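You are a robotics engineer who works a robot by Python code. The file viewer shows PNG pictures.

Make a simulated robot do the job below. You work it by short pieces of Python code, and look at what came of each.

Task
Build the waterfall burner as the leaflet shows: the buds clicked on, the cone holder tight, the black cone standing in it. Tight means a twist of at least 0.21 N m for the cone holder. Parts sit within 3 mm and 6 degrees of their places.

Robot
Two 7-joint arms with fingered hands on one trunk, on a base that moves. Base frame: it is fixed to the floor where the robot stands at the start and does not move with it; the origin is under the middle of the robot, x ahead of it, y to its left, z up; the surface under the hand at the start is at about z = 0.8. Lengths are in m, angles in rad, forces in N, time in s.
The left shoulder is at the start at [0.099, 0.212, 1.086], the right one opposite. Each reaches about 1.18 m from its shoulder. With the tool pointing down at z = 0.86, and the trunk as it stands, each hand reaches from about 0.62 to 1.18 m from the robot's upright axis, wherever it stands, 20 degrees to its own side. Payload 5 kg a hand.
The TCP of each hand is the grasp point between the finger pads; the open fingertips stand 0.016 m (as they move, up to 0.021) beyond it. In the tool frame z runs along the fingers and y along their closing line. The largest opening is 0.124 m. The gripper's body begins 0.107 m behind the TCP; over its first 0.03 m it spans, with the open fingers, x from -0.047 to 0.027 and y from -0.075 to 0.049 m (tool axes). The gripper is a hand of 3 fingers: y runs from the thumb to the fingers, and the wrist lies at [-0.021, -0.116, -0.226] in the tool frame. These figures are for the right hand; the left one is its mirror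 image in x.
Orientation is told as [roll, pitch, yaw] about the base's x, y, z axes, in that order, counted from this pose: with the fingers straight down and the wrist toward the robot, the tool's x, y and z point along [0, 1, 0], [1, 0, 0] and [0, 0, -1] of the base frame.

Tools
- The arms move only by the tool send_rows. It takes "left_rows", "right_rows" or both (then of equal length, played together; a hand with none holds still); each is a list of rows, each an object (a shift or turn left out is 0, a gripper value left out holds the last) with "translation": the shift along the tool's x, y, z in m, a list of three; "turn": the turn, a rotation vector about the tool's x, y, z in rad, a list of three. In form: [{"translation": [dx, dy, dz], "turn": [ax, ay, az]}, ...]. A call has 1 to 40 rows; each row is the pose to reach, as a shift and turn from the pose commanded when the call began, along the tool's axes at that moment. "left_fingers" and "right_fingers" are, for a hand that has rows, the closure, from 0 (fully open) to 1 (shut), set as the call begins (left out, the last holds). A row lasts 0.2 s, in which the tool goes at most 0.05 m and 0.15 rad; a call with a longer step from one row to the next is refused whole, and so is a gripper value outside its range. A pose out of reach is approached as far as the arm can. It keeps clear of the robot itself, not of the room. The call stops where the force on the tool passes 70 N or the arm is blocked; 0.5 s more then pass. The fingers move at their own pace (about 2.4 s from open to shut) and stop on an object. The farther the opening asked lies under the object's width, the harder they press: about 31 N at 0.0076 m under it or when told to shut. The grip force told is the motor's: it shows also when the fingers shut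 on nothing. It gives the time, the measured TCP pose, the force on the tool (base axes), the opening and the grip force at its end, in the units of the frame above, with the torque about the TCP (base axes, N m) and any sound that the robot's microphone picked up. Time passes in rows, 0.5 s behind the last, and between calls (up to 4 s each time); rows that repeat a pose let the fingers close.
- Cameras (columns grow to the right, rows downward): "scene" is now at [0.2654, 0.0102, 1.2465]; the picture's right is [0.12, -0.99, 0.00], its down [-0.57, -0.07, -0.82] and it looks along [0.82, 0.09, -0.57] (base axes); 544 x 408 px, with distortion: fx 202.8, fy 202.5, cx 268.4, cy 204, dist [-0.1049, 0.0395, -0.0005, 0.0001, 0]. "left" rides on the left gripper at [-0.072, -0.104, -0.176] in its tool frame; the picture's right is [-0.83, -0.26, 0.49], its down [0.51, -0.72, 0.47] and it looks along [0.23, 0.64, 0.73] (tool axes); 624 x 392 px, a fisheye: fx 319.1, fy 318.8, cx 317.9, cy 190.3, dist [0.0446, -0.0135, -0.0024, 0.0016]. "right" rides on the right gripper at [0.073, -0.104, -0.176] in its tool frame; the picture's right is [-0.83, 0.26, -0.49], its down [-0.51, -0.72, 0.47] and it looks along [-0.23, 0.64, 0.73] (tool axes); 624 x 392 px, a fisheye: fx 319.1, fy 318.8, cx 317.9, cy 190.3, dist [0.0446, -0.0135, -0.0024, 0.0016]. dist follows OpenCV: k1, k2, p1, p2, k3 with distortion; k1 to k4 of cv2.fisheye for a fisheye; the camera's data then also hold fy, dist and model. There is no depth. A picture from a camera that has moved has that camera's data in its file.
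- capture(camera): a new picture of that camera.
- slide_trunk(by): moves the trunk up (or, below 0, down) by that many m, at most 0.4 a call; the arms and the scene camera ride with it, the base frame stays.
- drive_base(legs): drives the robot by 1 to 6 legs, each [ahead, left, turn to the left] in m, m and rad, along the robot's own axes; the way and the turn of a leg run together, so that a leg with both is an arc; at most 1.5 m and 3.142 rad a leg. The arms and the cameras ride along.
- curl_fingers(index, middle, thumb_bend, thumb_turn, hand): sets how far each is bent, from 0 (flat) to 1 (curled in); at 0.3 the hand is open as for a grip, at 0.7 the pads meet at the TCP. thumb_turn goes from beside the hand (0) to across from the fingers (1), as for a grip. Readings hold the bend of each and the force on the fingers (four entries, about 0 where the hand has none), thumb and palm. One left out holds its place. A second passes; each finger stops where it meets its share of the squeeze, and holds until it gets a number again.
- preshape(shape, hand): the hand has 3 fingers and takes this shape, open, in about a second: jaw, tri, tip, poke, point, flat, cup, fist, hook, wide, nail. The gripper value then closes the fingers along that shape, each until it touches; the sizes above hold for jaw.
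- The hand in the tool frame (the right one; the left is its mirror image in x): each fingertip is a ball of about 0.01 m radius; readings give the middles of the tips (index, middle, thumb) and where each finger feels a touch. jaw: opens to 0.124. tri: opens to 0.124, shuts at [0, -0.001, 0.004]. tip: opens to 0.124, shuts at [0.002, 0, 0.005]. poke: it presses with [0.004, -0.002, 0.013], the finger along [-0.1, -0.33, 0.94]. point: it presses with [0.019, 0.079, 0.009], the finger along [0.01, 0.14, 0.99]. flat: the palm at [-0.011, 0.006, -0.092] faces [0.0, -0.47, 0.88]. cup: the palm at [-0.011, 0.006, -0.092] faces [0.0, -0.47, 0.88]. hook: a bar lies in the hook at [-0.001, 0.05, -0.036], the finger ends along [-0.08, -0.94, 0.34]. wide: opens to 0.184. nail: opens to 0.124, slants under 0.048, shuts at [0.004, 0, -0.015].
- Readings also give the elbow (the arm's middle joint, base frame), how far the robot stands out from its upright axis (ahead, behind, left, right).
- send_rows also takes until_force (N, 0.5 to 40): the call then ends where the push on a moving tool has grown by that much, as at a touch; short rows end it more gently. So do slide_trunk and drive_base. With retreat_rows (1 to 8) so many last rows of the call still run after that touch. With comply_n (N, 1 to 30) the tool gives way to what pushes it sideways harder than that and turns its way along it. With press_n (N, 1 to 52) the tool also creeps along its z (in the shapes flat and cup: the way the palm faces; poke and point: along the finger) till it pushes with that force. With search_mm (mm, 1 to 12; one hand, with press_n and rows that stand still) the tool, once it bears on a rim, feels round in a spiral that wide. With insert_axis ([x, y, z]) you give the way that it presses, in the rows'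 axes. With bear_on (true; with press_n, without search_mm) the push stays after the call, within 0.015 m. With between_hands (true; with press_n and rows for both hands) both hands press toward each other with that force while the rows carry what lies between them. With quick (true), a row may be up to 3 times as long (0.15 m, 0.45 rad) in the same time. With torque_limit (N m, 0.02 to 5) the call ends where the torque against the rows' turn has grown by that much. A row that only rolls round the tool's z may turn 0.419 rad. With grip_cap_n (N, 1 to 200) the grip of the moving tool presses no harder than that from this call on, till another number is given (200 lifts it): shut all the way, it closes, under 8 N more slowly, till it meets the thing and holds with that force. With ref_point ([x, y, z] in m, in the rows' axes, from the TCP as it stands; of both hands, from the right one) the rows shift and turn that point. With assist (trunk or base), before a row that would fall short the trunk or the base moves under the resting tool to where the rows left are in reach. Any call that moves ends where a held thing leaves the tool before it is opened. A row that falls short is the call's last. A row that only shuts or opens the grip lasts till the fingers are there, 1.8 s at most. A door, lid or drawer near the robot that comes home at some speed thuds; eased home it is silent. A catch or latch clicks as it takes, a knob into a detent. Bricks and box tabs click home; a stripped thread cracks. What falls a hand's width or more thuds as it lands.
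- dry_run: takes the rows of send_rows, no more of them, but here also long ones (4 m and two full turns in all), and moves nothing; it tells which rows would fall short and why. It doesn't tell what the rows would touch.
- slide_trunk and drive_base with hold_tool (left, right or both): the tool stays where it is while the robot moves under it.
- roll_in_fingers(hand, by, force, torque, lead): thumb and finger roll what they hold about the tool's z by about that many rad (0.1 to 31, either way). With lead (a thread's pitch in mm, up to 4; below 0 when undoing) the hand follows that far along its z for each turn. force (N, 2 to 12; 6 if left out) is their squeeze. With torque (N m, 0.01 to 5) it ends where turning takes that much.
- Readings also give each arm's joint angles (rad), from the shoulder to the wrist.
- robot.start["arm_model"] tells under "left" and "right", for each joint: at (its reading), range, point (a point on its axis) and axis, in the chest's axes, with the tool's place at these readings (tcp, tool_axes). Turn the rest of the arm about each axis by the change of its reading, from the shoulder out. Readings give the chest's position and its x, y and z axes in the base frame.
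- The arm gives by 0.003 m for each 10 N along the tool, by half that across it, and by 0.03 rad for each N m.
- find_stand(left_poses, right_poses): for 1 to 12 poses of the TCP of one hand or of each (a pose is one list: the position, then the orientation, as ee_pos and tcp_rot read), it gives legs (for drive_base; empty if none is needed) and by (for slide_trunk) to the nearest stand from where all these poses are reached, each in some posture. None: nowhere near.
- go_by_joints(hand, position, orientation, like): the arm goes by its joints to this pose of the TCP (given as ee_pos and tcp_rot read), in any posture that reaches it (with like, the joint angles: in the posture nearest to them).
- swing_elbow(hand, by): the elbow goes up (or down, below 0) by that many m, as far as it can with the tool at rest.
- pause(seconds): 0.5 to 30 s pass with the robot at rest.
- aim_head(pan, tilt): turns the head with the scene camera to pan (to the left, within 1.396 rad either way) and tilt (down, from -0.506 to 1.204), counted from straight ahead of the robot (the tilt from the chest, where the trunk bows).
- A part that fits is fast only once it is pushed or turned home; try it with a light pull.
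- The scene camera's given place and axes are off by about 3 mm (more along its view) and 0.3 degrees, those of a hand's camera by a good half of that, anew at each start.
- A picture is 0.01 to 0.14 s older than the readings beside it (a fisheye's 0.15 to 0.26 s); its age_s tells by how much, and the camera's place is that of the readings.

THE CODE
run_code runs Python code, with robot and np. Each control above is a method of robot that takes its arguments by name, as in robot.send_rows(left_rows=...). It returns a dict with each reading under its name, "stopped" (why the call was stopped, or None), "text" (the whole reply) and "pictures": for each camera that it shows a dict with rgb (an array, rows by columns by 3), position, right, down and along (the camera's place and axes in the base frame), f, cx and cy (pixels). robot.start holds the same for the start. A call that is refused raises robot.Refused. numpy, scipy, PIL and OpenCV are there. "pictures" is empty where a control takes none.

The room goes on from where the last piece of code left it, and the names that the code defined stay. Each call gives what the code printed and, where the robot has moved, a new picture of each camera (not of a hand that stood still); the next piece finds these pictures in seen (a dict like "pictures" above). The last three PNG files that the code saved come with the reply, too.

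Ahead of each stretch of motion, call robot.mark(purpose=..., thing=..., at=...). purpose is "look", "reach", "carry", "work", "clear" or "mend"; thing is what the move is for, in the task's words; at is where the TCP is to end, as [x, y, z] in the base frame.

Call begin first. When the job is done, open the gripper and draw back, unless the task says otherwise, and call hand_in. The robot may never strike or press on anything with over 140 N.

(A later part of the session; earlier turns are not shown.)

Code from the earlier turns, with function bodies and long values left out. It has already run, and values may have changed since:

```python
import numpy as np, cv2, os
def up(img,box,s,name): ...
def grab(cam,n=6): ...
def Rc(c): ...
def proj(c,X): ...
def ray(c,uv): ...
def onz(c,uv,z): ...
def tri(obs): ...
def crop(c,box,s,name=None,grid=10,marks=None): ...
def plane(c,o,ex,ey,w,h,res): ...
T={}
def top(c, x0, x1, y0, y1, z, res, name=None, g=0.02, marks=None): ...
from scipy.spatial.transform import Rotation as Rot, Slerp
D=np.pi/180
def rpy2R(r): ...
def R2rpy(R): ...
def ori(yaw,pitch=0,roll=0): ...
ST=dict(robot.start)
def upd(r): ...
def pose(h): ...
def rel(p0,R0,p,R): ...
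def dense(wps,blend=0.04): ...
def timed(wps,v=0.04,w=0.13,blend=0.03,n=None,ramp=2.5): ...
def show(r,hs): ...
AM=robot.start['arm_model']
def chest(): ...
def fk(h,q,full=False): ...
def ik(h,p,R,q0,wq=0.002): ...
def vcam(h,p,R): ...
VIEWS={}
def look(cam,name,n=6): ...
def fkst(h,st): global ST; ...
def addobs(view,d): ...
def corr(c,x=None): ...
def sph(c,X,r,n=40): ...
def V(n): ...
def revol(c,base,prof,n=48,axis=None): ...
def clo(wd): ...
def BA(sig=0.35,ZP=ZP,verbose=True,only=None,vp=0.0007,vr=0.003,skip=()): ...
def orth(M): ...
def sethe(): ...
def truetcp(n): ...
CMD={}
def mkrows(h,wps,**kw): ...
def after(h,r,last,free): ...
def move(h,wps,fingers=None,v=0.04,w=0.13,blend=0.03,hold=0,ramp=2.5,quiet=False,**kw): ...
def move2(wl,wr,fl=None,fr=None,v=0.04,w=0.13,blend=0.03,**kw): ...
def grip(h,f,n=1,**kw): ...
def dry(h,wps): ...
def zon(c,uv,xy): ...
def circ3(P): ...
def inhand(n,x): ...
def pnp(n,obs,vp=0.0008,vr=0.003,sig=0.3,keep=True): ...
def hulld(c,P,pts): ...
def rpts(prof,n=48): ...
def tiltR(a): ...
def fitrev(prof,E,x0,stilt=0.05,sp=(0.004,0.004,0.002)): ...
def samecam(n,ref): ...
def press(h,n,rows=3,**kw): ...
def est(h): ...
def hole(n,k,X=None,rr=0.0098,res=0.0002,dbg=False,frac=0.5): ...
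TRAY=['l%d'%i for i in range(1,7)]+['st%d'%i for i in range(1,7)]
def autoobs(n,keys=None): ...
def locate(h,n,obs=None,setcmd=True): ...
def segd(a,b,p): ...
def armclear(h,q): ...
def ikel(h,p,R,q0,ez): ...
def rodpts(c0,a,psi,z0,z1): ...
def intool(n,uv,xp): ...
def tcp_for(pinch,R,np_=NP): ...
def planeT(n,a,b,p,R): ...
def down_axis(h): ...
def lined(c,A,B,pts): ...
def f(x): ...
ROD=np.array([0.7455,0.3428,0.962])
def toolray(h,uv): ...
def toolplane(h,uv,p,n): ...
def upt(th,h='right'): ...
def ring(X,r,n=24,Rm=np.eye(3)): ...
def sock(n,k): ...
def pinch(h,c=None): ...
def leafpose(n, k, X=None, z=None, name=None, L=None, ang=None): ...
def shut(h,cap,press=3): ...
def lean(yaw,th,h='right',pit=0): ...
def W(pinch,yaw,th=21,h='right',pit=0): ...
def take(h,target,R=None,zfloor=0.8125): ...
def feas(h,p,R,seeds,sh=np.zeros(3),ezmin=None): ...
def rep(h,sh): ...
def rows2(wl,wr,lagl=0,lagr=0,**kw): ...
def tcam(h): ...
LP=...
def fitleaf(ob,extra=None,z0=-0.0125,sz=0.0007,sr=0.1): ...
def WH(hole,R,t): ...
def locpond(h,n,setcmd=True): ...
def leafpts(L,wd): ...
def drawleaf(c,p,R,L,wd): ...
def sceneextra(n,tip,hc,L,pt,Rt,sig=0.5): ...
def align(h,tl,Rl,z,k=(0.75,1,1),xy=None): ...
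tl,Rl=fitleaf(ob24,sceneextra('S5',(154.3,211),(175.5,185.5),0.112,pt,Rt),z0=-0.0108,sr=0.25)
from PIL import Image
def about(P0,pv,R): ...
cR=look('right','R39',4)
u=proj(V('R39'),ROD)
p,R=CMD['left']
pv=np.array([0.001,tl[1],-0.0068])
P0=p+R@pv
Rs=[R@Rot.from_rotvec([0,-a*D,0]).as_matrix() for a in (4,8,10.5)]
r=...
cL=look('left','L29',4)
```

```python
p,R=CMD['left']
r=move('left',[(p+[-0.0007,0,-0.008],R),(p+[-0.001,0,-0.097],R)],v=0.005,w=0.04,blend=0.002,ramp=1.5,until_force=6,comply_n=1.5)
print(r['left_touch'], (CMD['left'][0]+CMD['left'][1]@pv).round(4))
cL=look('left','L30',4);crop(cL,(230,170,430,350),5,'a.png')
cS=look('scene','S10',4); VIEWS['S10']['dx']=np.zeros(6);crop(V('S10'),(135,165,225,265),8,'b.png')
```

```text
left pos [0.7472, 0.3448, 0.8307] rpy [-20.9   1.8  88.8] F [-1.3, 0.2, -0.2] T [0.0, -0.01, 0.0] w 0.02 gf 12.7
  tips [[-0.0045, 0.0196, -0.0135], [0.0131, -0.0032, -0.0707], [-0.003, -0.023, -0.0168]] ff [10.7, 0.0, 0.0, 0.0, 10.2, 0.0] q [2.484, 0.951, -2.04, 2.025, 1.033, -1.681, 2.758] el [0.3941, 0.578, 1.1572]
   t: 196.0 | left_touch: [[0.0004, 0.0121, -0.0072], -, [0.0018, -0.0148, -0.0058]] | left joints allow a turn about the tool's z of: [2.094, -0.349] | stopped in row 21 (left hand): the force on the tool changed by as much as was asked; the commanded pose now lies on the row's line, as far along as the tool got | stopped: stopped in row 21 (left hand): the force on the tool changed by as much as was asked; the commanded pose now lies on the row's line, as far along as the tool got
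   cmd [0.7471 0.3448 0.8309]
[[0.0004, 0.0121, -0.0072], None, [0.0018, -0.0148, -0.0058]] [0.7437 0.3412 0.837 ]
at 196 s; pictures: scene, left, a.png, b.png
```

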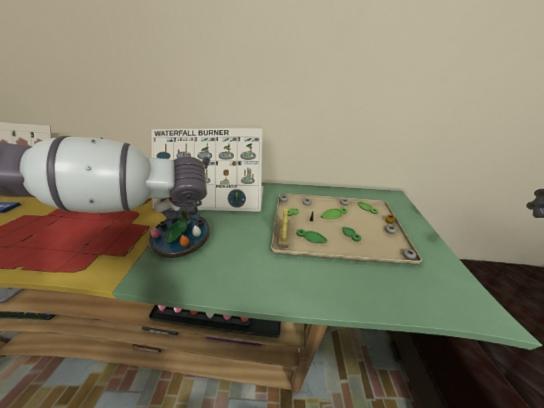

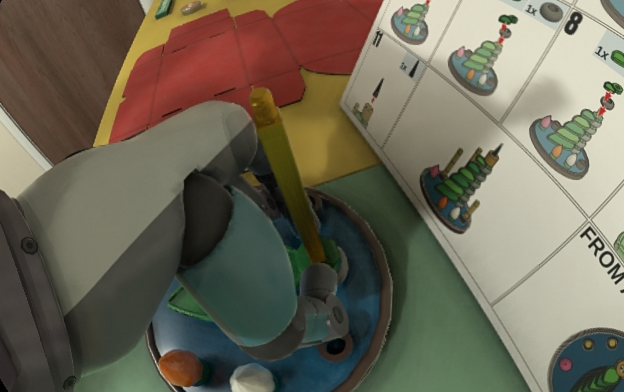

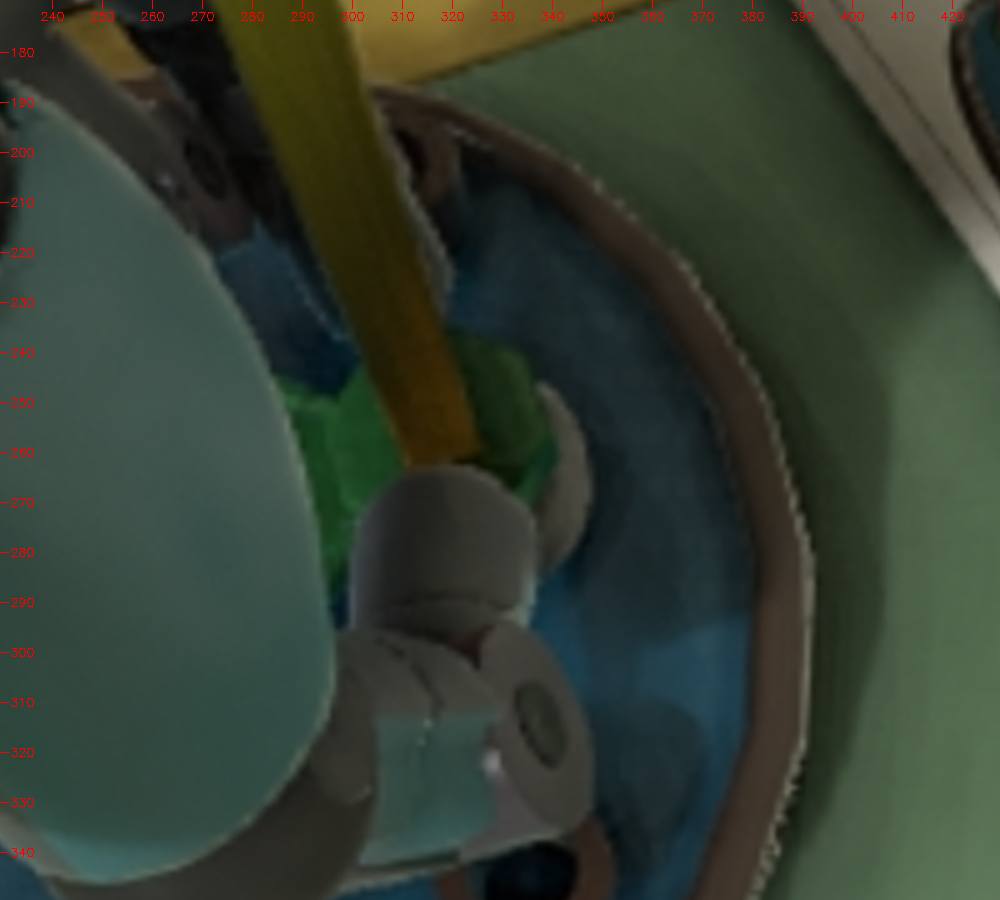

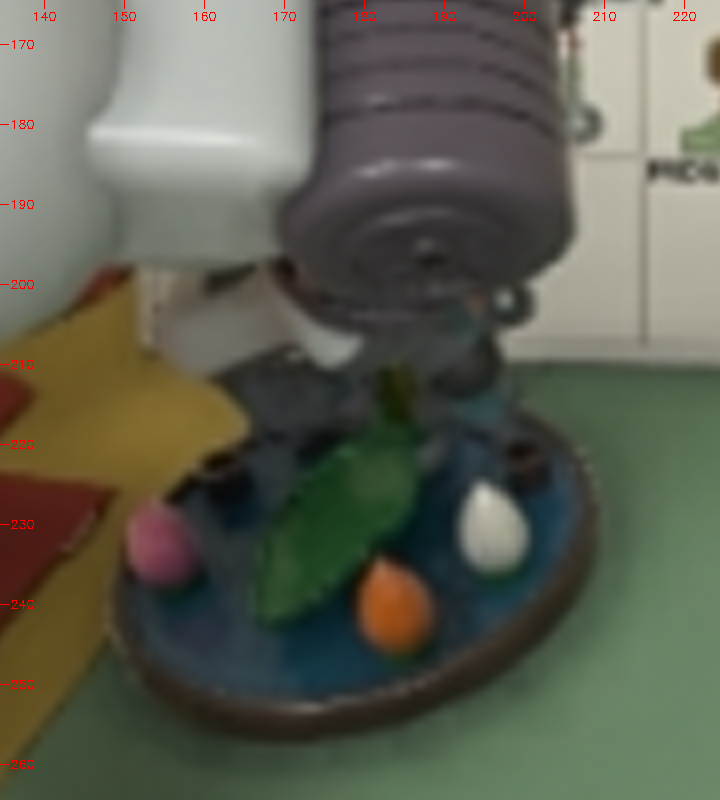

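```python
print(LP)
c=V('L30')
def octa(cx,cy,z,r=0.01375,ang=0.5):
    a=np.arange(8)*np.pi/4+np.pi/8+ang*D;rr=r/np.cos(np.pi/8);P=np.c_[cx+rr*np.cos(a),cy+rr*np.sin(a),np.full(8,z)]
    return np.vstack([P[i]+(P[(i+1)%8]-P[i])*t for i in range(8) for t in np.linspace(0,1,5,endpoint=False)])
def circ(cx,cy,z,r,n=40):
    a=np.linspace(0,2*np.pi,n,endpoint=False);return np.c_[cx+r*np.cos(a),cy+r*np.sin(a),np.full(n,z)]
m=np.vstack([proj(c,octa(*ROD[:2],0.836)),proj(c,circ(*ROD[:2],0.821,0.017)),proj(c,ROD[None]),proj(c,circ(*T['sockR'][:2],0.8296,0.0057))])
crop(c,(280,215,380,365),7,'a.png',marks=m)
crop(c,(230,70,330,170),7,'b.png',marks=m)
```

```text
{'h--': (-0.0053, -0.0053, 0), 'h+-': (0.0053, -0.0053, 0), 'h-+': (-0.0053, 0.0053, 0), 'h++': (0.0053, 0.0053, 0), 'v1': (-0.0067, -0.01375, 0), 'v2': (-0.01375, -0.0057, 0), 'v3': (-0.01375, 0.0057, 0), 'v4': (-0.0057, 0.01375, 0), 'b2': (-0.01375, -0.0057, -0.008), 'b3': (-0.01375, 0.0057, -0.008), 'b4': (-0.0057, 0.01375, -0.008), 'v8': (0.0057, -0.01375, 0), 'v7': (0.01375, -0.0057, 0), 'v6': (0.01375, 0.0057, 0), 'g+-': (0.0053, -0.0053, -0.008), 'g--': (-0.0053, -0.0053, -0.008), 'g++': (0.0053, 0.0053, -0.008)}
at 196 s; pictures: a.png, b.png
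```

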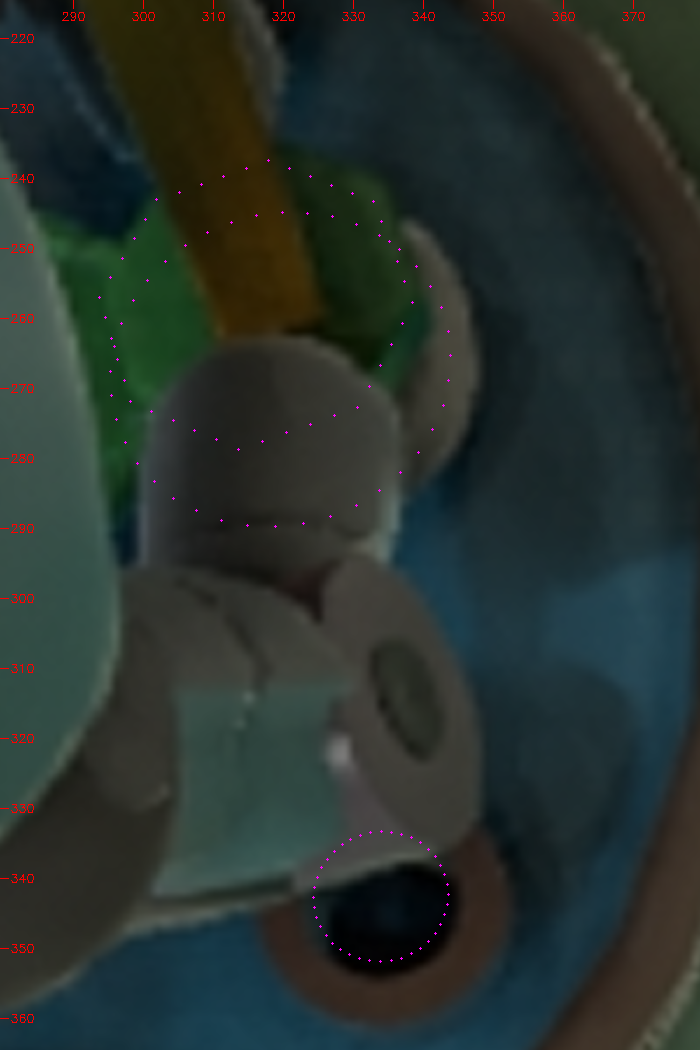

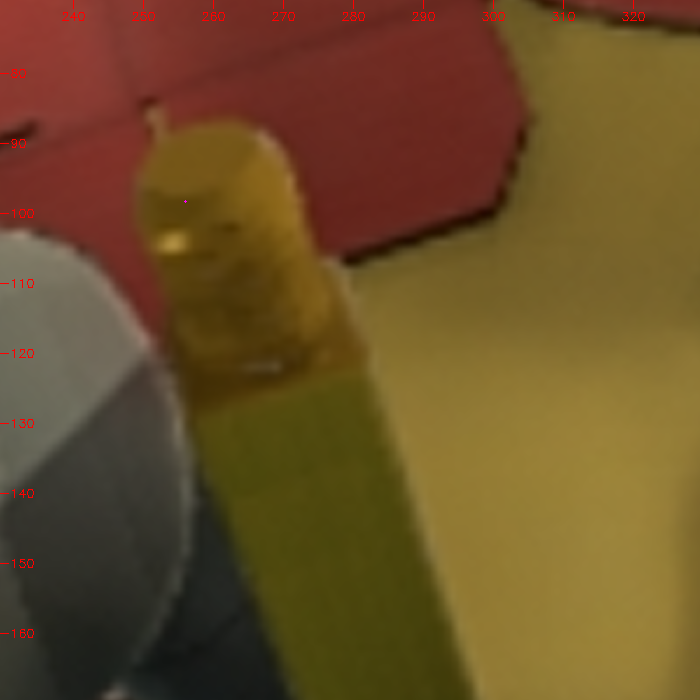

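```python
robot.mark(purpose='clear',thing='largest leaf',at=[0.747,0.345,0.845])
p,R=CMD['left']
r=move('left',[(p+[0,0,0.001],R)],fingers=clo(0.040),v=0.005,hold=2)
cL=look('left','L31',4);crop(cL,(260,190,400,340),6,'a.png')
cS=look('scene','S11',4); VIEWS['S11']['dx']=np.zeros(6);crop(V('S11'),(135,165,225,265),8,'b.png')
```

```text
left pos [0.7475, 0.3447, 0.8303] rpy [-20.9   1.8  88.8] F [-1.0, -0.9, 0.1] T [0.01, -0.01, 0.0] w 0.0396 gf 0.0
  tips [[-0.0037, 0.0299, -0.0138], [0.013, -0.0047, -0.0574], [-0.0034, -0.0317, -0.0158]] ff [0.0, 0.0, 0.0, 0.1, 0.1, 0.1] q [2.484, 0.949, -2.04, 2.021, 1.035, -1.681, 2.756] el [0.3941, 0.578, 1.1572]
   t: 197.5 | left_mean force: [0.33, 0.0, 0.1] | right_mean force: [-0.33, -0.22, 0.42] | left joints allow a turn about the tool's z of: [2.094, -0.349] | stopped: None
   cmd [0.7471 0.3448 0.8319]
at 198 s; pictures: scene, left, a.png, b.png
```

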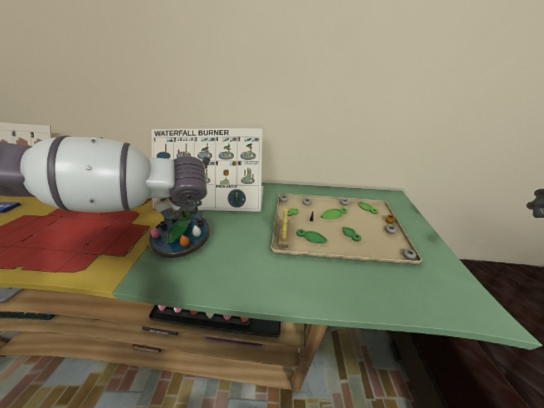

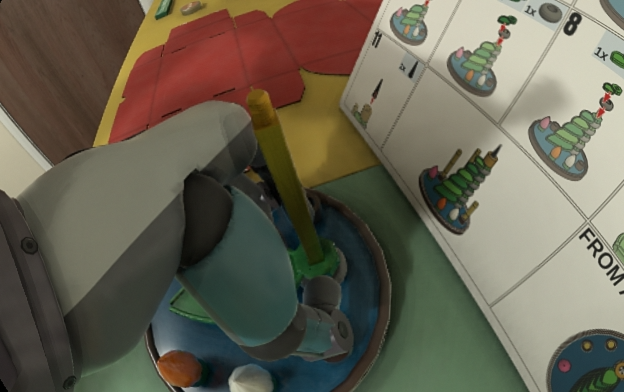

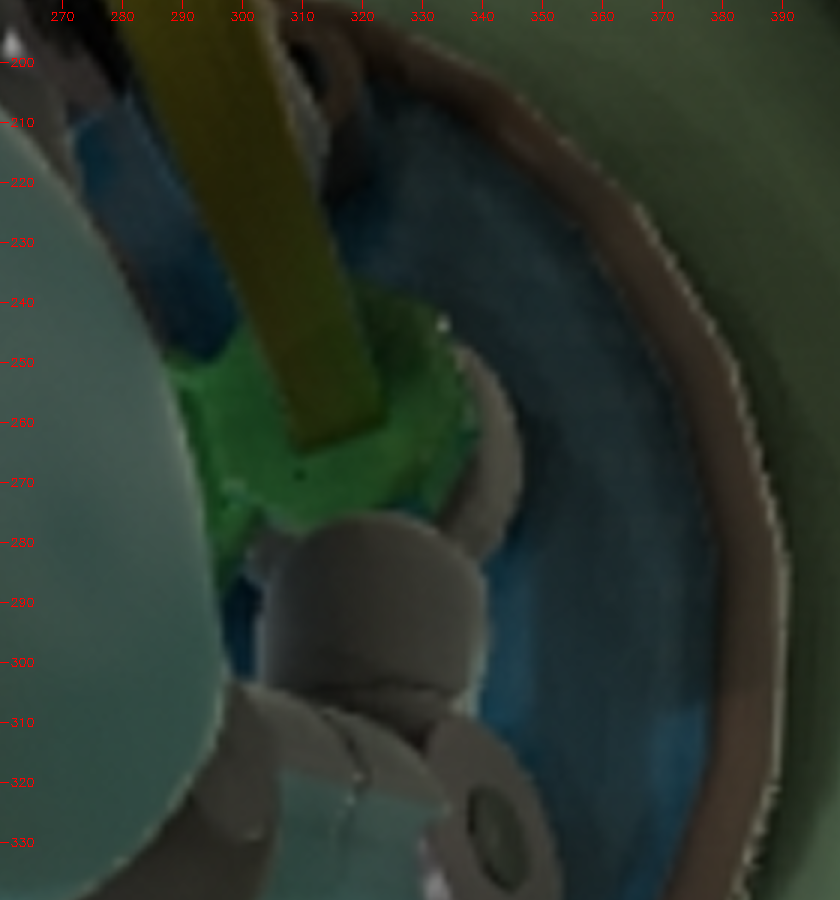

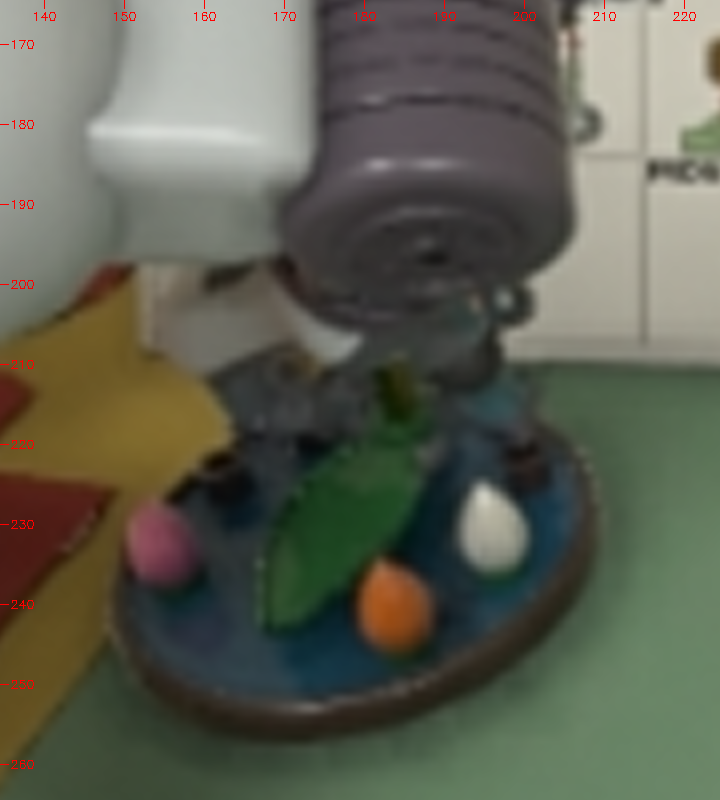

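```python
print(TRAY)
pc=pinch('left');p,R=CMD['left'];print(pc)
up=(p+[0,0,0.995-pc[2]],R)
for k,yaws in (('st4',(15,)),('st2',(100,-80)),('st3',(90,-90))):
  for yw in yaws:
    X=T[k]
    ws=[up,W([(0.7455+X[0])/2,(0.34+X[1])/2,1.0],(89+yw)/2,21,'left'),W([X[0],X[1],0.90],yw,21,'left'),W([X[0],X[1],0.814],yw,21,'left')]
    print(k,yw,dry('left',ws))
    print('   feas',[np.round(x,3) for x in feas('left',*ws[-1],[np.array(ST['left_joint angles'])+[0,0,0,0,0,0,d] for d in(0,-2,-4)])[1:]])
print(AM['left']['range'])
```

```text
['l2', 'l3', 'l4', 'l5', 'l6', 'st1', 'st2', 'st3', 'st4', 'st6']
[0.74432294 0.34545743 0.84768055]
st4 15 every row is in reach
left fingertips at the last pose, as now bent (base frame): [[0.827, -0.335, 0.809], [0.786, -0.313, 0.843], [0.767, -0.349, 0.811]]
   feas [np.float64(0.0), np.float64(0.362), array([ 2.06 , -0.039, -1.591,  1.405,  0.724, -1.341,  1.933])]
st2 100 every row is in reach
left fingertips at the last pose, as now bent (base frame): [[0.926, -0.035, 0.811], [0.901, -0.074, 0.845], [0.935, -0.095, 0.812]]
   feas [np.float64(0.0), np.float64(0.169), array([ 2.313, -0.129, -2.081,  0.884,  1.439, -1.717,  2.833])]
st2 -80 every row is in reach
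left fingertips at the last pose, as now bent (base frame): [[0.934, -0.095, 0.81], [0.959, -0.056, 0.845], [0.925, -0.034, 0.812]]
   feas [np.float64(0.001), np.float64(0.211), array([ 2.12 , -0.042, -1.718,  0.246, -0.717,  1.474,  2.076])]
st3 90 left hand would fall short: row 3, 4 (row 3: joint 2 at its end (1 is at the shoulder); short by 0.013 m and 0.0 rad; the last pose is in reach with the trunk moved by -0.1 m; with assist the robot looks for a place from which the rows are in reach)
left fingertips at the last pose, as now bent (base frame): [[0.949, -0.184, 0.81], [0.917, -0.218, 0.844], [0.947, -0.245, 0.811]]
   feas [np.float64(0.013), np.float64(0.0), array([ 2.083, -0.401, -1.576,  0.453,  0.813, -1.754,  2.507])]
st3 -90 left hand would fall short: row 3, 4 (row 3: the arm is stretched; short by 0.056 m and 0.279 rad; no clear posture reaches the last pose from here; it does with the base 0.2 m ahead and 0.0 to the left; with assist the robot looks for a place from which the rows are in reach)
left fingertips at the last pose, as now bent (base frame): [[0.945, -0.243, 0.81], [0.977, -0.21, 0.844], [0.947, -0.183, 0.812]]
   feas [np.float64(0.058), np.float64(0.124), array([ 2.051, -0.262, -0.751,  0.159,  1.422, -1.48 , -1.09 ])]
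[[-1.15192, 2.96706], [-0.40143, 2.56563], [-2.56563, 2.56563], [0.03491, 2.51327], [-2.86234, 2.86234], [-2.00713, 2.00713], [-3.00197, 3.00197]]
at 198 s; pictures: scene
```

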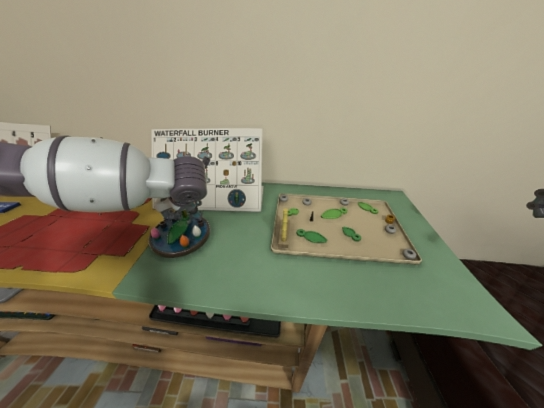

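```python
robot.mark(purpose='reach',thing='second stone',at=[0.797,-0.3405,0.80])
pc=pinch('left');p,R=CMD['left'];X=T['st4']
ws=[(p+[0,0,1.015-pc[2]],R),W([0.77,0.0,1.015],55,21,'left'),W([X[0]-0.003,X[1]+0.03,0.93],17,21,'left'),W([X[0],X[1],0.842],15,21,'left')]
print(len(mkrows('left',ws)))
r=move('left',ws,fingers=clo(0.044),v=0.04,blend=0.03)
locate('left','L32')
c=V('L32');crop(c,(230,180,430,370),5,'a.png',marks=proj(c,circ(*X[:2],0.8157,0.00725)))
```

```text
26
left pos [0.7987, -0.3423, 0.8231] rpy [-20.9  -0.3  15.1] F [-0.8, 0.4, 0.0] T [-0.03, -0.02, -0.01] w 0.0434 gf 0.0
  tips [[-0.003, 0.0322, -0.0138], [0.013, -0.0047, -0.0574], [-0.0027, -0.033, -0.0157]] ff [0.0, 0.0, 0.0, 0.0, 0.0, 0.1] q [2.194, -0.045, -1.703, 1.414, 0.853, -1.283, 2.004] el [0.575, 0.152, 1.0832]
   t: 203.2 | left joints allow a turn about the tool's z of: [1.222, -1.396] | stopped: None
   cmd [ 0.7976 -0.3432  0.8262]
['st4']
L32 dx [ 0.95 -1.64  0.4 ] [-0.3  -0.17  0.04] res [ 0.2 -0.3]
true [ 0.7995 -0.3445  0.8238] [-21.03  -0.57  14.86] est [ 0.7986 -0.342   0.8229] [-20.81  -0.31  15.12] cmd [ 0.7976 -0.3432  0.8262] [-21.   0.  15.]
at 203 s; pictures: scene, left, a.png
```

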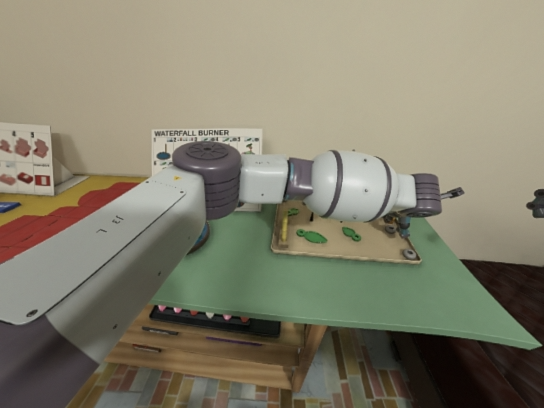

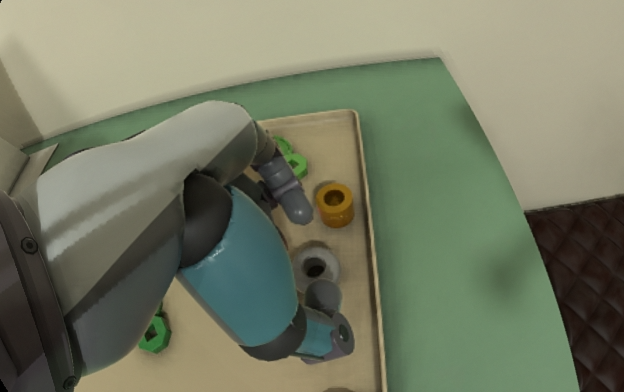

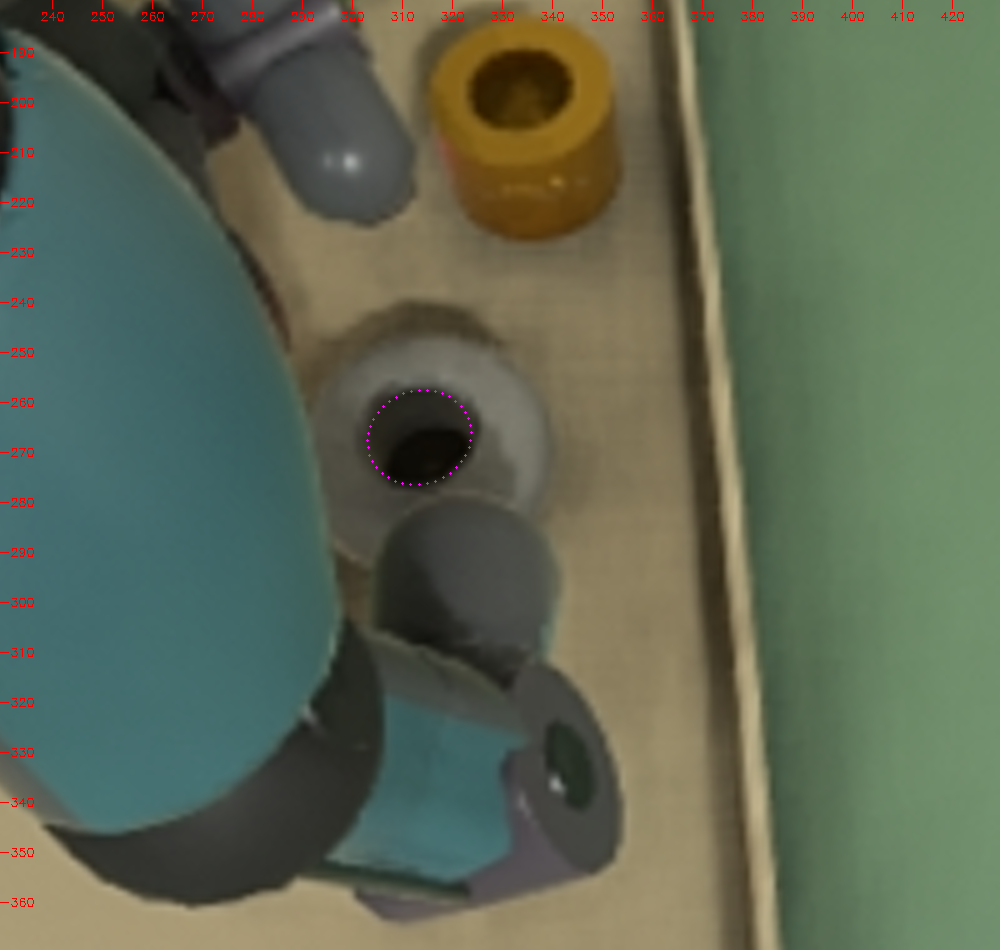

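```python
r=take('left',T['st4'],lean(15,21,'left'))
print(r['left_touch'] if 'left_touch' in r else None)
```

```text
left pos [0.794, -0.341, 0.8005] rpy [-20.7   0.2  15. ] F [-0.1, 0.4, -0.4] T [0.02, -0.01, -0.01] w 0.0435 gf 0.1
  tips [[-0.0037, 0.0319, -0.0146], [0.013, -0.0047, -0.0574], [-0.0027, -0.033, -0.0157]] ff [0.4, 0.0, 0.0, 0.1, 0.0, 0.0] q [2.079, -0.037, -1.602, 1.412, 0.745, -1.342, 1.939] el [0.5748, 0.1589, 1.0291]
   t: 205.1 | left joints allow a turn about the tool's z of: [1.222, -1.396] | stopped in row 7 (left hand): the force on the tool changed by as much as was asked; the commanded pose now lies on the row's line, as far along as the tool got | stopped: stopped in row 7 (left hand): the force on the tool changed by as much as was asked; the commanded pose now lies on the row's line, as far along as the tool got
   cmd [ 0.795  -0.3412  0.801 ]
pinch [ 0.7943 -0.3385  0.8168]
None
at 205 s; pictures: scene, left
```

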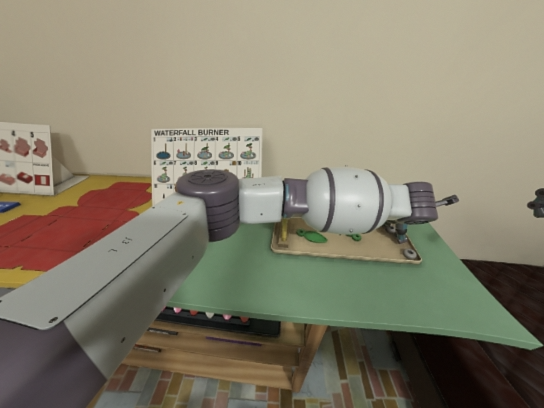

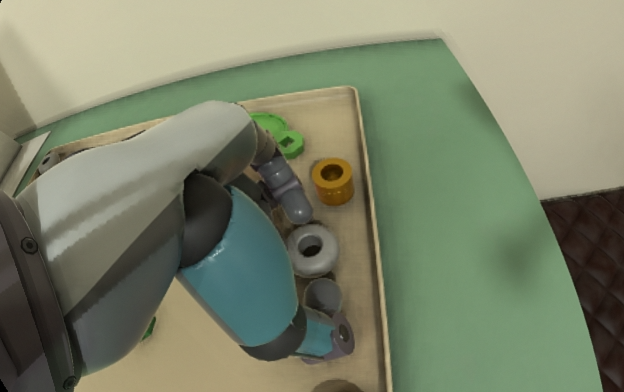

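```python
r=shut('left',6)
print(r.get('left_touch'))
robot.mark(purpose='carry',thing='second stone',at=[0.7455,0.3428,0.835])
p,R=CMD['left']
r=move('left',[(p+[0,0,0.032],R)],v=0.008,ramp=1.5)
cL=look('left','L33',4);crop(cL,(260,190,380,310),7,'a.png')
```

```text
left pos [0.7951, -0.3421, 0.7987] rpy [-20.7   0.3  15. ] F [0.5, 0.3, 3.1] T [-0.02, 0.06, 0.04] w 0.0311 gf 6.1
  tips [[-0.0052, 0.0254, -0.0146], [0.0131, -0.0029, -0.0696], [-0.0029, -0.0271, -0.0173]] ff [5.7, 0.0, 0.0, 0.0, 6.7, 0.0] q [2.075, -0.037, -1.6, 1.412, 0.744, -1.342, 1.939] el [0.5715, 0.1554, 1.0265]
   t: 207.3 | left_mean force: [0.03, -0.35, 3.04] | left_touch: [[-0.0056, 0.0181, -0.0138], -, [-0.0022, -0.0174, -0.0152]] | right_mean force: [0.0, -0.41, 0.19] | left joints allow a turn about the tool's z of: [1.222, -1.396] | stopped: None
[[-0.0056, 0.0181, -0.0138], None, [-0.0022, -0.0174, -0.0152]]
left pos [0.796, -0.3431, 0.8291] rpy [-20.7   0.3  15. ] F [0.0, 0.2, -0.5] T [0.02, 0.02, -0.01] w 0.0305 gf 5.7
  tips [[-0.0052, 0.0254, -0.0146], [0.0137, -0.0031, -0.0716], [-0.0032, -0.027, -0.0159]] ff [5.1, 0.1, 0.0, 0.0, 5.2, 0.0] q [2.098, -0.037, -1.566, 1.419, 0.766, -1.374, 1.915] el [0.5739, 0.1569, 1.039]
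   t: 208.8 | left_touch: [[-0.0062, 0.0184, -0.014], -, [-0.0034, -0.0183, -0.0149]] | left joints allow a turn about the tool's z of: [1.222, -1.396] | stopped: None
   cmd [ 0.7951 -0.342   0.8313]
at 209 s; pictures: scene, left, a.png
```

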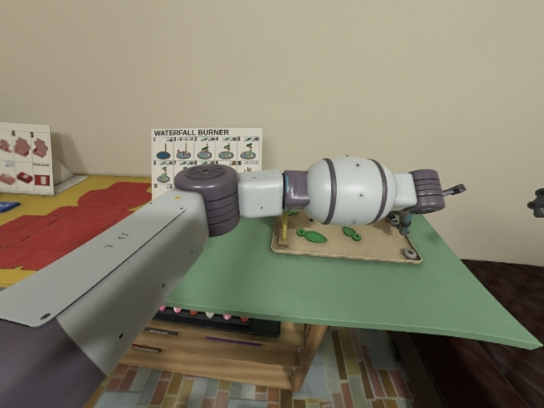

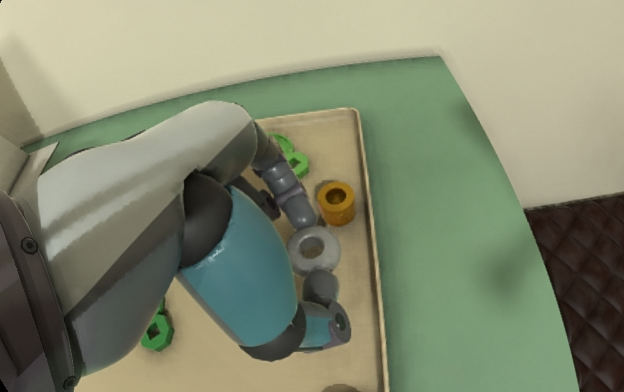

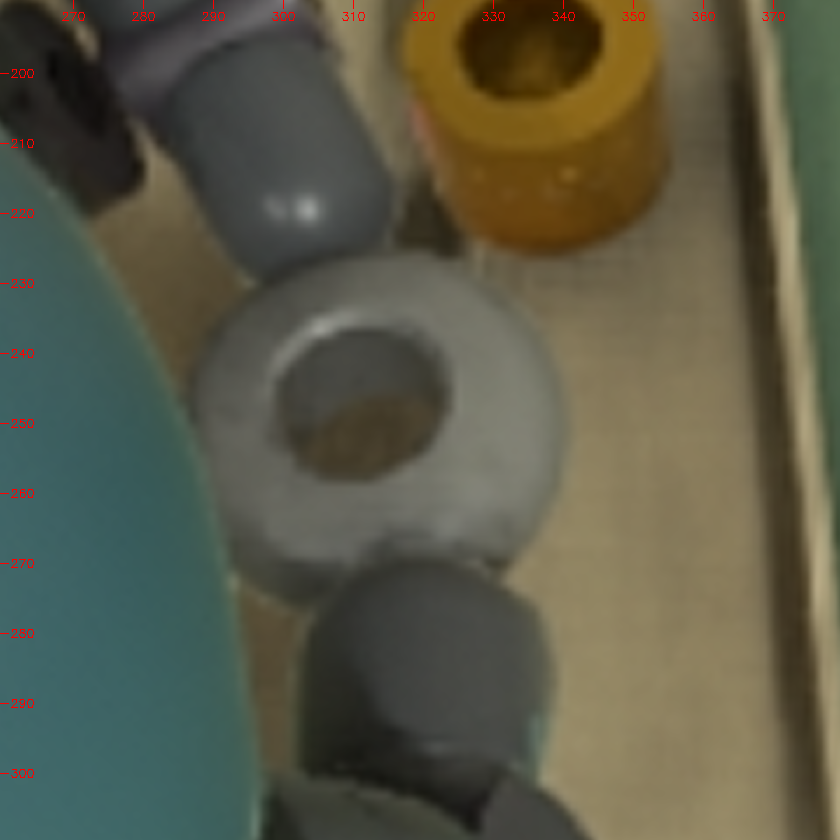

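```python
TRAY.remove('st4')
def stonefit(n,h,uv0,dist=0.0165,dbg=None):
    # top-ring edge fit in the tool frame
    c=tcam(h);img=VIEWS[n]['rgb'].astype(np.float32).mean(2);u=upt(21,h)
    t0=toolplane(h,uv0,u*dist,u)
    e1=np.array([0,1.,0]);e2=np.cross(u,e1);a=np.linspace(0,2*np.pi,48,endpoint=False);dirs=np.outer(np.cos(a),e1)+np.outer(np.sin(a),e2)
    from scipy.ndimage import map_coordinates
    def score(t,r):
        o=proj(c,t+dirs*(r+0.0007));i=proj(c,t+dirs*(r-0.0007))
        return np.tanh((map_coordinates(img,o.T[::-1],order=1)-map_coordinates(img,i.T[::-1],order=1))/15).mean()
    best=max((score(t0+e1*x+e2*y,r),x,y,r) for x in np.arange(-.002,.00201,.0002) for y in np.arange(-.002,.00201,.0002) for r in (0.007,0.00725,0.0075))
    t=t0+e1*best[1]+e2*best[2];print('stone',t.round(4),np.round(best,4))
    if dbg: crop(VIEWS[n],(270,205,360,295),9,dbg,marks=np.vstack([proj(c,t+dirs*best[3]),proj(c,t-u*0.014+dirs*best[3]),proj(c,t-u*0.007+dirs*0.017)]))
    return t
ts=stonefit('L33','left',(311.3,247.3),dbg='a.png')
Rr=lean(20,21,'left')
p,R=CMD['left']
ws=[(p+[0,0,0.06],R),WH([0.79,-0.2,1.0],lean(15,21,'left'),ts),WH([0.75,0.25,1.005],Rr,ts),WH([ROD[0],ROD[1]-0.001,0.99],Rr,ts)]
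print(dry('left',ws+[WH([ROD[0],ROD[1],0.85],Rr,ts)]))
for yw in (0,20,40,60):
    print(yw,[np.round(x,2) for x in feas('left',*WH([ROD[0],ROD[1],0.85],lean(yw,21,'left'),ts),[np.array([2.48,0.95,-2.04,2.02,1.03,-1.68,2.75-(89-yw)*D])])[1:]])
```

```text
stone [-0.0047 -0.0005 -0.0159] [9.451e-01 2.000e-04 2.000e-04 7.500e-03]
every row is in reach
left fingertips at the last pose, as now bent (base frame): [[0.771, 0.351, 0.848], [0.732, 0.376, 0.894], [0.721, 0.335, 0.849]]
0 [np.float64(0.0), np.float64(0.58), array([ 2.31,  1.32, -1.81,  1.94,  1.37, -0.72,  0.83])]
20 [np.float64(0.0), np.float64(0.46), array([ 2.36,  1.31, -1.88,  2.05,  0.99, -0.88,  1.45])]
40 [np.float64(0.0), np.float64(0.4), array([ 2.41,  1.24, -1.93,  2.12,  0.82, -1.14,  1.92])]
60 [np.float64(0.0), np.float64(0.39), array([ 2.45,  1.12, -1.99,  2.12,  0.82, -1.41,  2.29])]
at 209 s; pictures: scene, a.png
```

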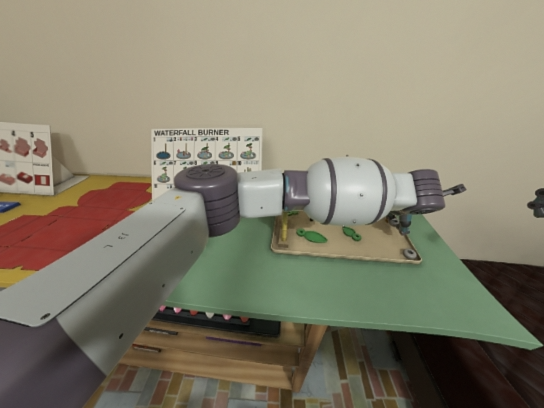

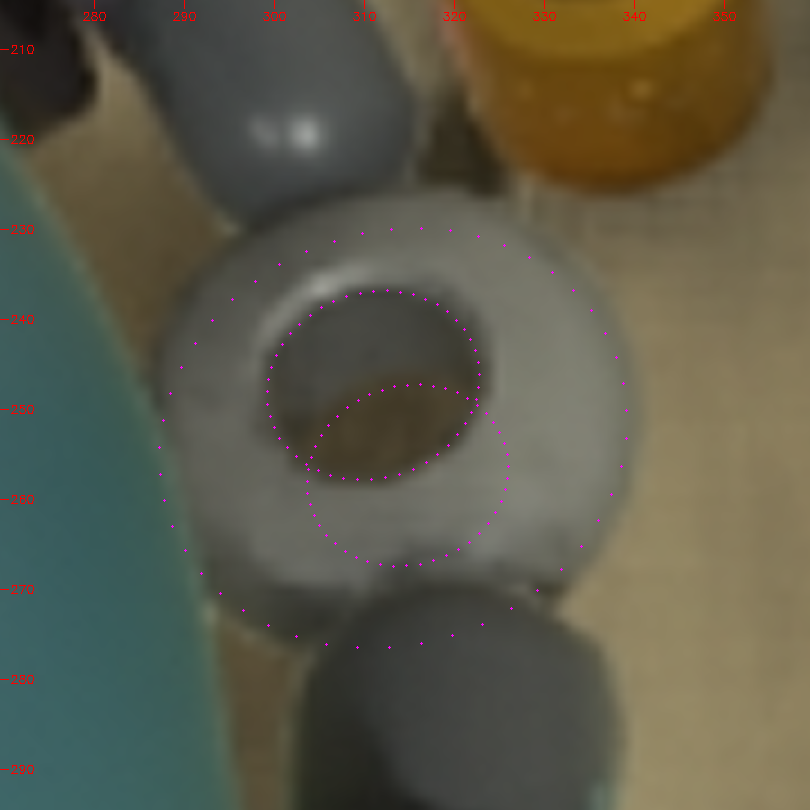

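```python
ts=stonefit('L33','left',(311.3,247.3),dist=0.022,dbg='a.png')
Rr=lean(25,21,'left')
p,R=CMD['left']
ws=[(p+[0,0,0.06],R),WH([0.79,-0.2,1.005],lean(16,21,'left'),ts),WH([0.75,0.25,1.01],Rr,ts),WH([ROD[0],ROD[1],0.992],Rr,ts)]
r=move('left',ws,v=0.036,blend=0.035)
locpond('left','L34')
p,R=CMD['left'];print('hole',(p+R@ts).round(4))
c=V('L34');crop(c,(250,190,400,340),6,'b.png',marks=np.vstack([proj(c,circ(*ROD[:2],0.962,0.0036,12)),proj(c,rodpts(ROD,0.01,0,0.836,0.95)),proj(tcam('left'),ts[None])]))
```

```text
stone [-0.007  -0.0037 -0.0209] [9.646e-01 2.000e-04 0.000e+00 7.500e-03]
left pos [0.7512, 0.342, 0.9692] rpy [-20.9   0.3  25. ] F [-0.3, 0.0, 0.0] T [0.01, 0.02, 0.0] w 0.0308 gf 6.2
  tips [[-0.0052, 0.0254, -0.0146], [0.0137, -0.0031, -0.0716], [-0.0032, -0.027, -0.0159]] ff [4.5, 0.1, 0.1, 0.1, 4.9, 0.1] q [2.138, 1.285, -1.316, 2.047, 1.141, -1.229, 1.372] el [0.2675, 0.6607, 1.0893]
   t: 214.1 | left_touch: [[-0.0065, 0.0179, -0.0139], -, [-0.0033, -0.0185, -0.0152]] | left joints allow a turn about the tool's z of: [4.014, -1.92] | stopped: None
   cmd [0.7493 0.3435 0.97  ]
L34 dx [-0.34 -1.43 -2.21] [-0.18  0.3   0.26] res [-2.6 -1.1  1.2  0.7  1.3  0.2]
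true [0.7492 0.3435 0.9722] [-20.95   0.13  25.37] est [0.7502 0.3428 0.9695] [-20.89   0.31  25.08] cmd [0.7493 0.3435 0.97  ] [-21.   0.  25.]
hole [0.7455 0.3428 0.9942]
at 214 s; pictures: scene, left, a.png, b.png
```

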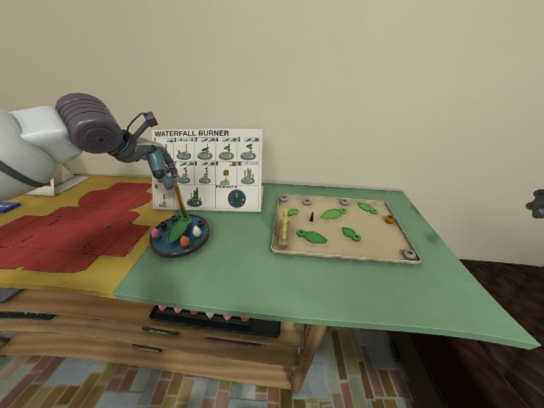

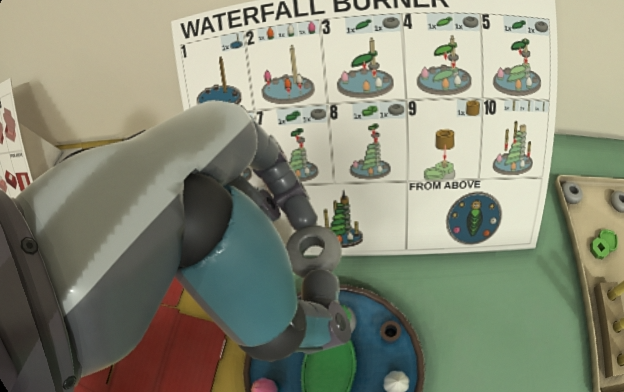

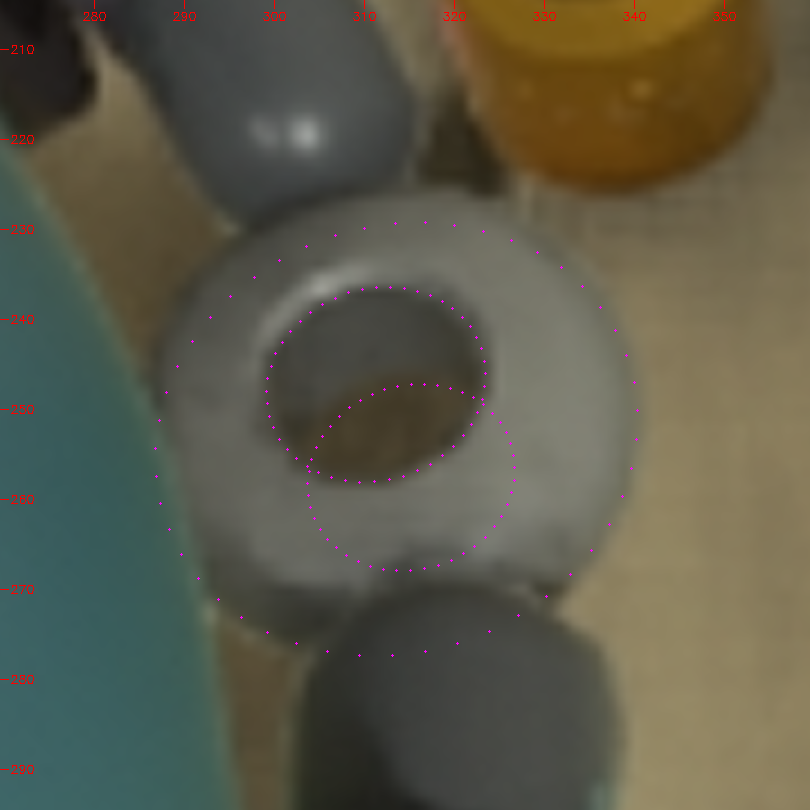

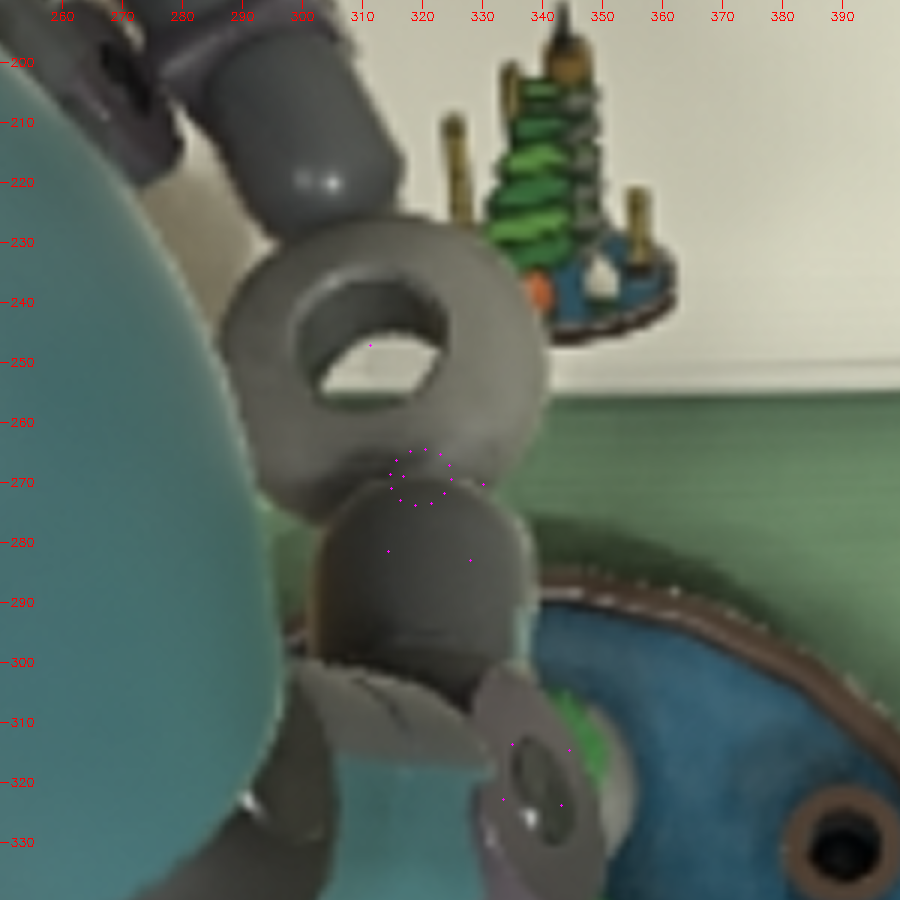

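```python
print(T.keys())
def ballsil(h,P,r=0.01,n=30):
    c=tcam(h);v=np.asarray(P)-c['position'];v/=np.linalg.norm(v);e1=np.cross(v,[1,0,0]);e1/=np.linalg.norm(e1);e2=np.cross(v,e1)
    a=np.linspace(0,2*np.pi,n,endpoint=False);return proj(c,np.asarray(P)+r*(np.outer(np.cos(a),e1)+np.outer(np.sin(a),e2)))
tp=ST['left_fingertips']
crop(VIEWS['L34'],(270,195,370,305),8,'a.png',marks=np.vstack([ballsil('left',tp[0]),ballsil('left',tp[2])]))
VIEWS['L34']['dx']=np.zeros(6)
c=V('L34');crop(c,(230,170,624,392),3,'b.png',marks=proj(c,np.array([T[k] for k in ('sockR','st1','st2','l6')])))
```

```text
dict_keys(['rodtop', 'rodbase', 'sockR', 'sockL1', 'sockL2', 'pinW', 'pinO', 'pinP', 'leafTR', 'leafBR', 'leafBL', 'st1', 'st2', 'st3', 'st4', 'st5', 'l6', 'l2', 'l4', 'l3', 'l5', 'l1', 'holder', 'conetip', 'conebase', 'wtip', 'ptip', 'caneS', 'l1tip', 'l3tip', 'l2tip', 'l5tip', 'l4tip', 'l6tip', 'hS', 'hM', 'hL', 'rackc', 'rackct', 'st6'])
at 214 s; pictures: a.png, b.png
```

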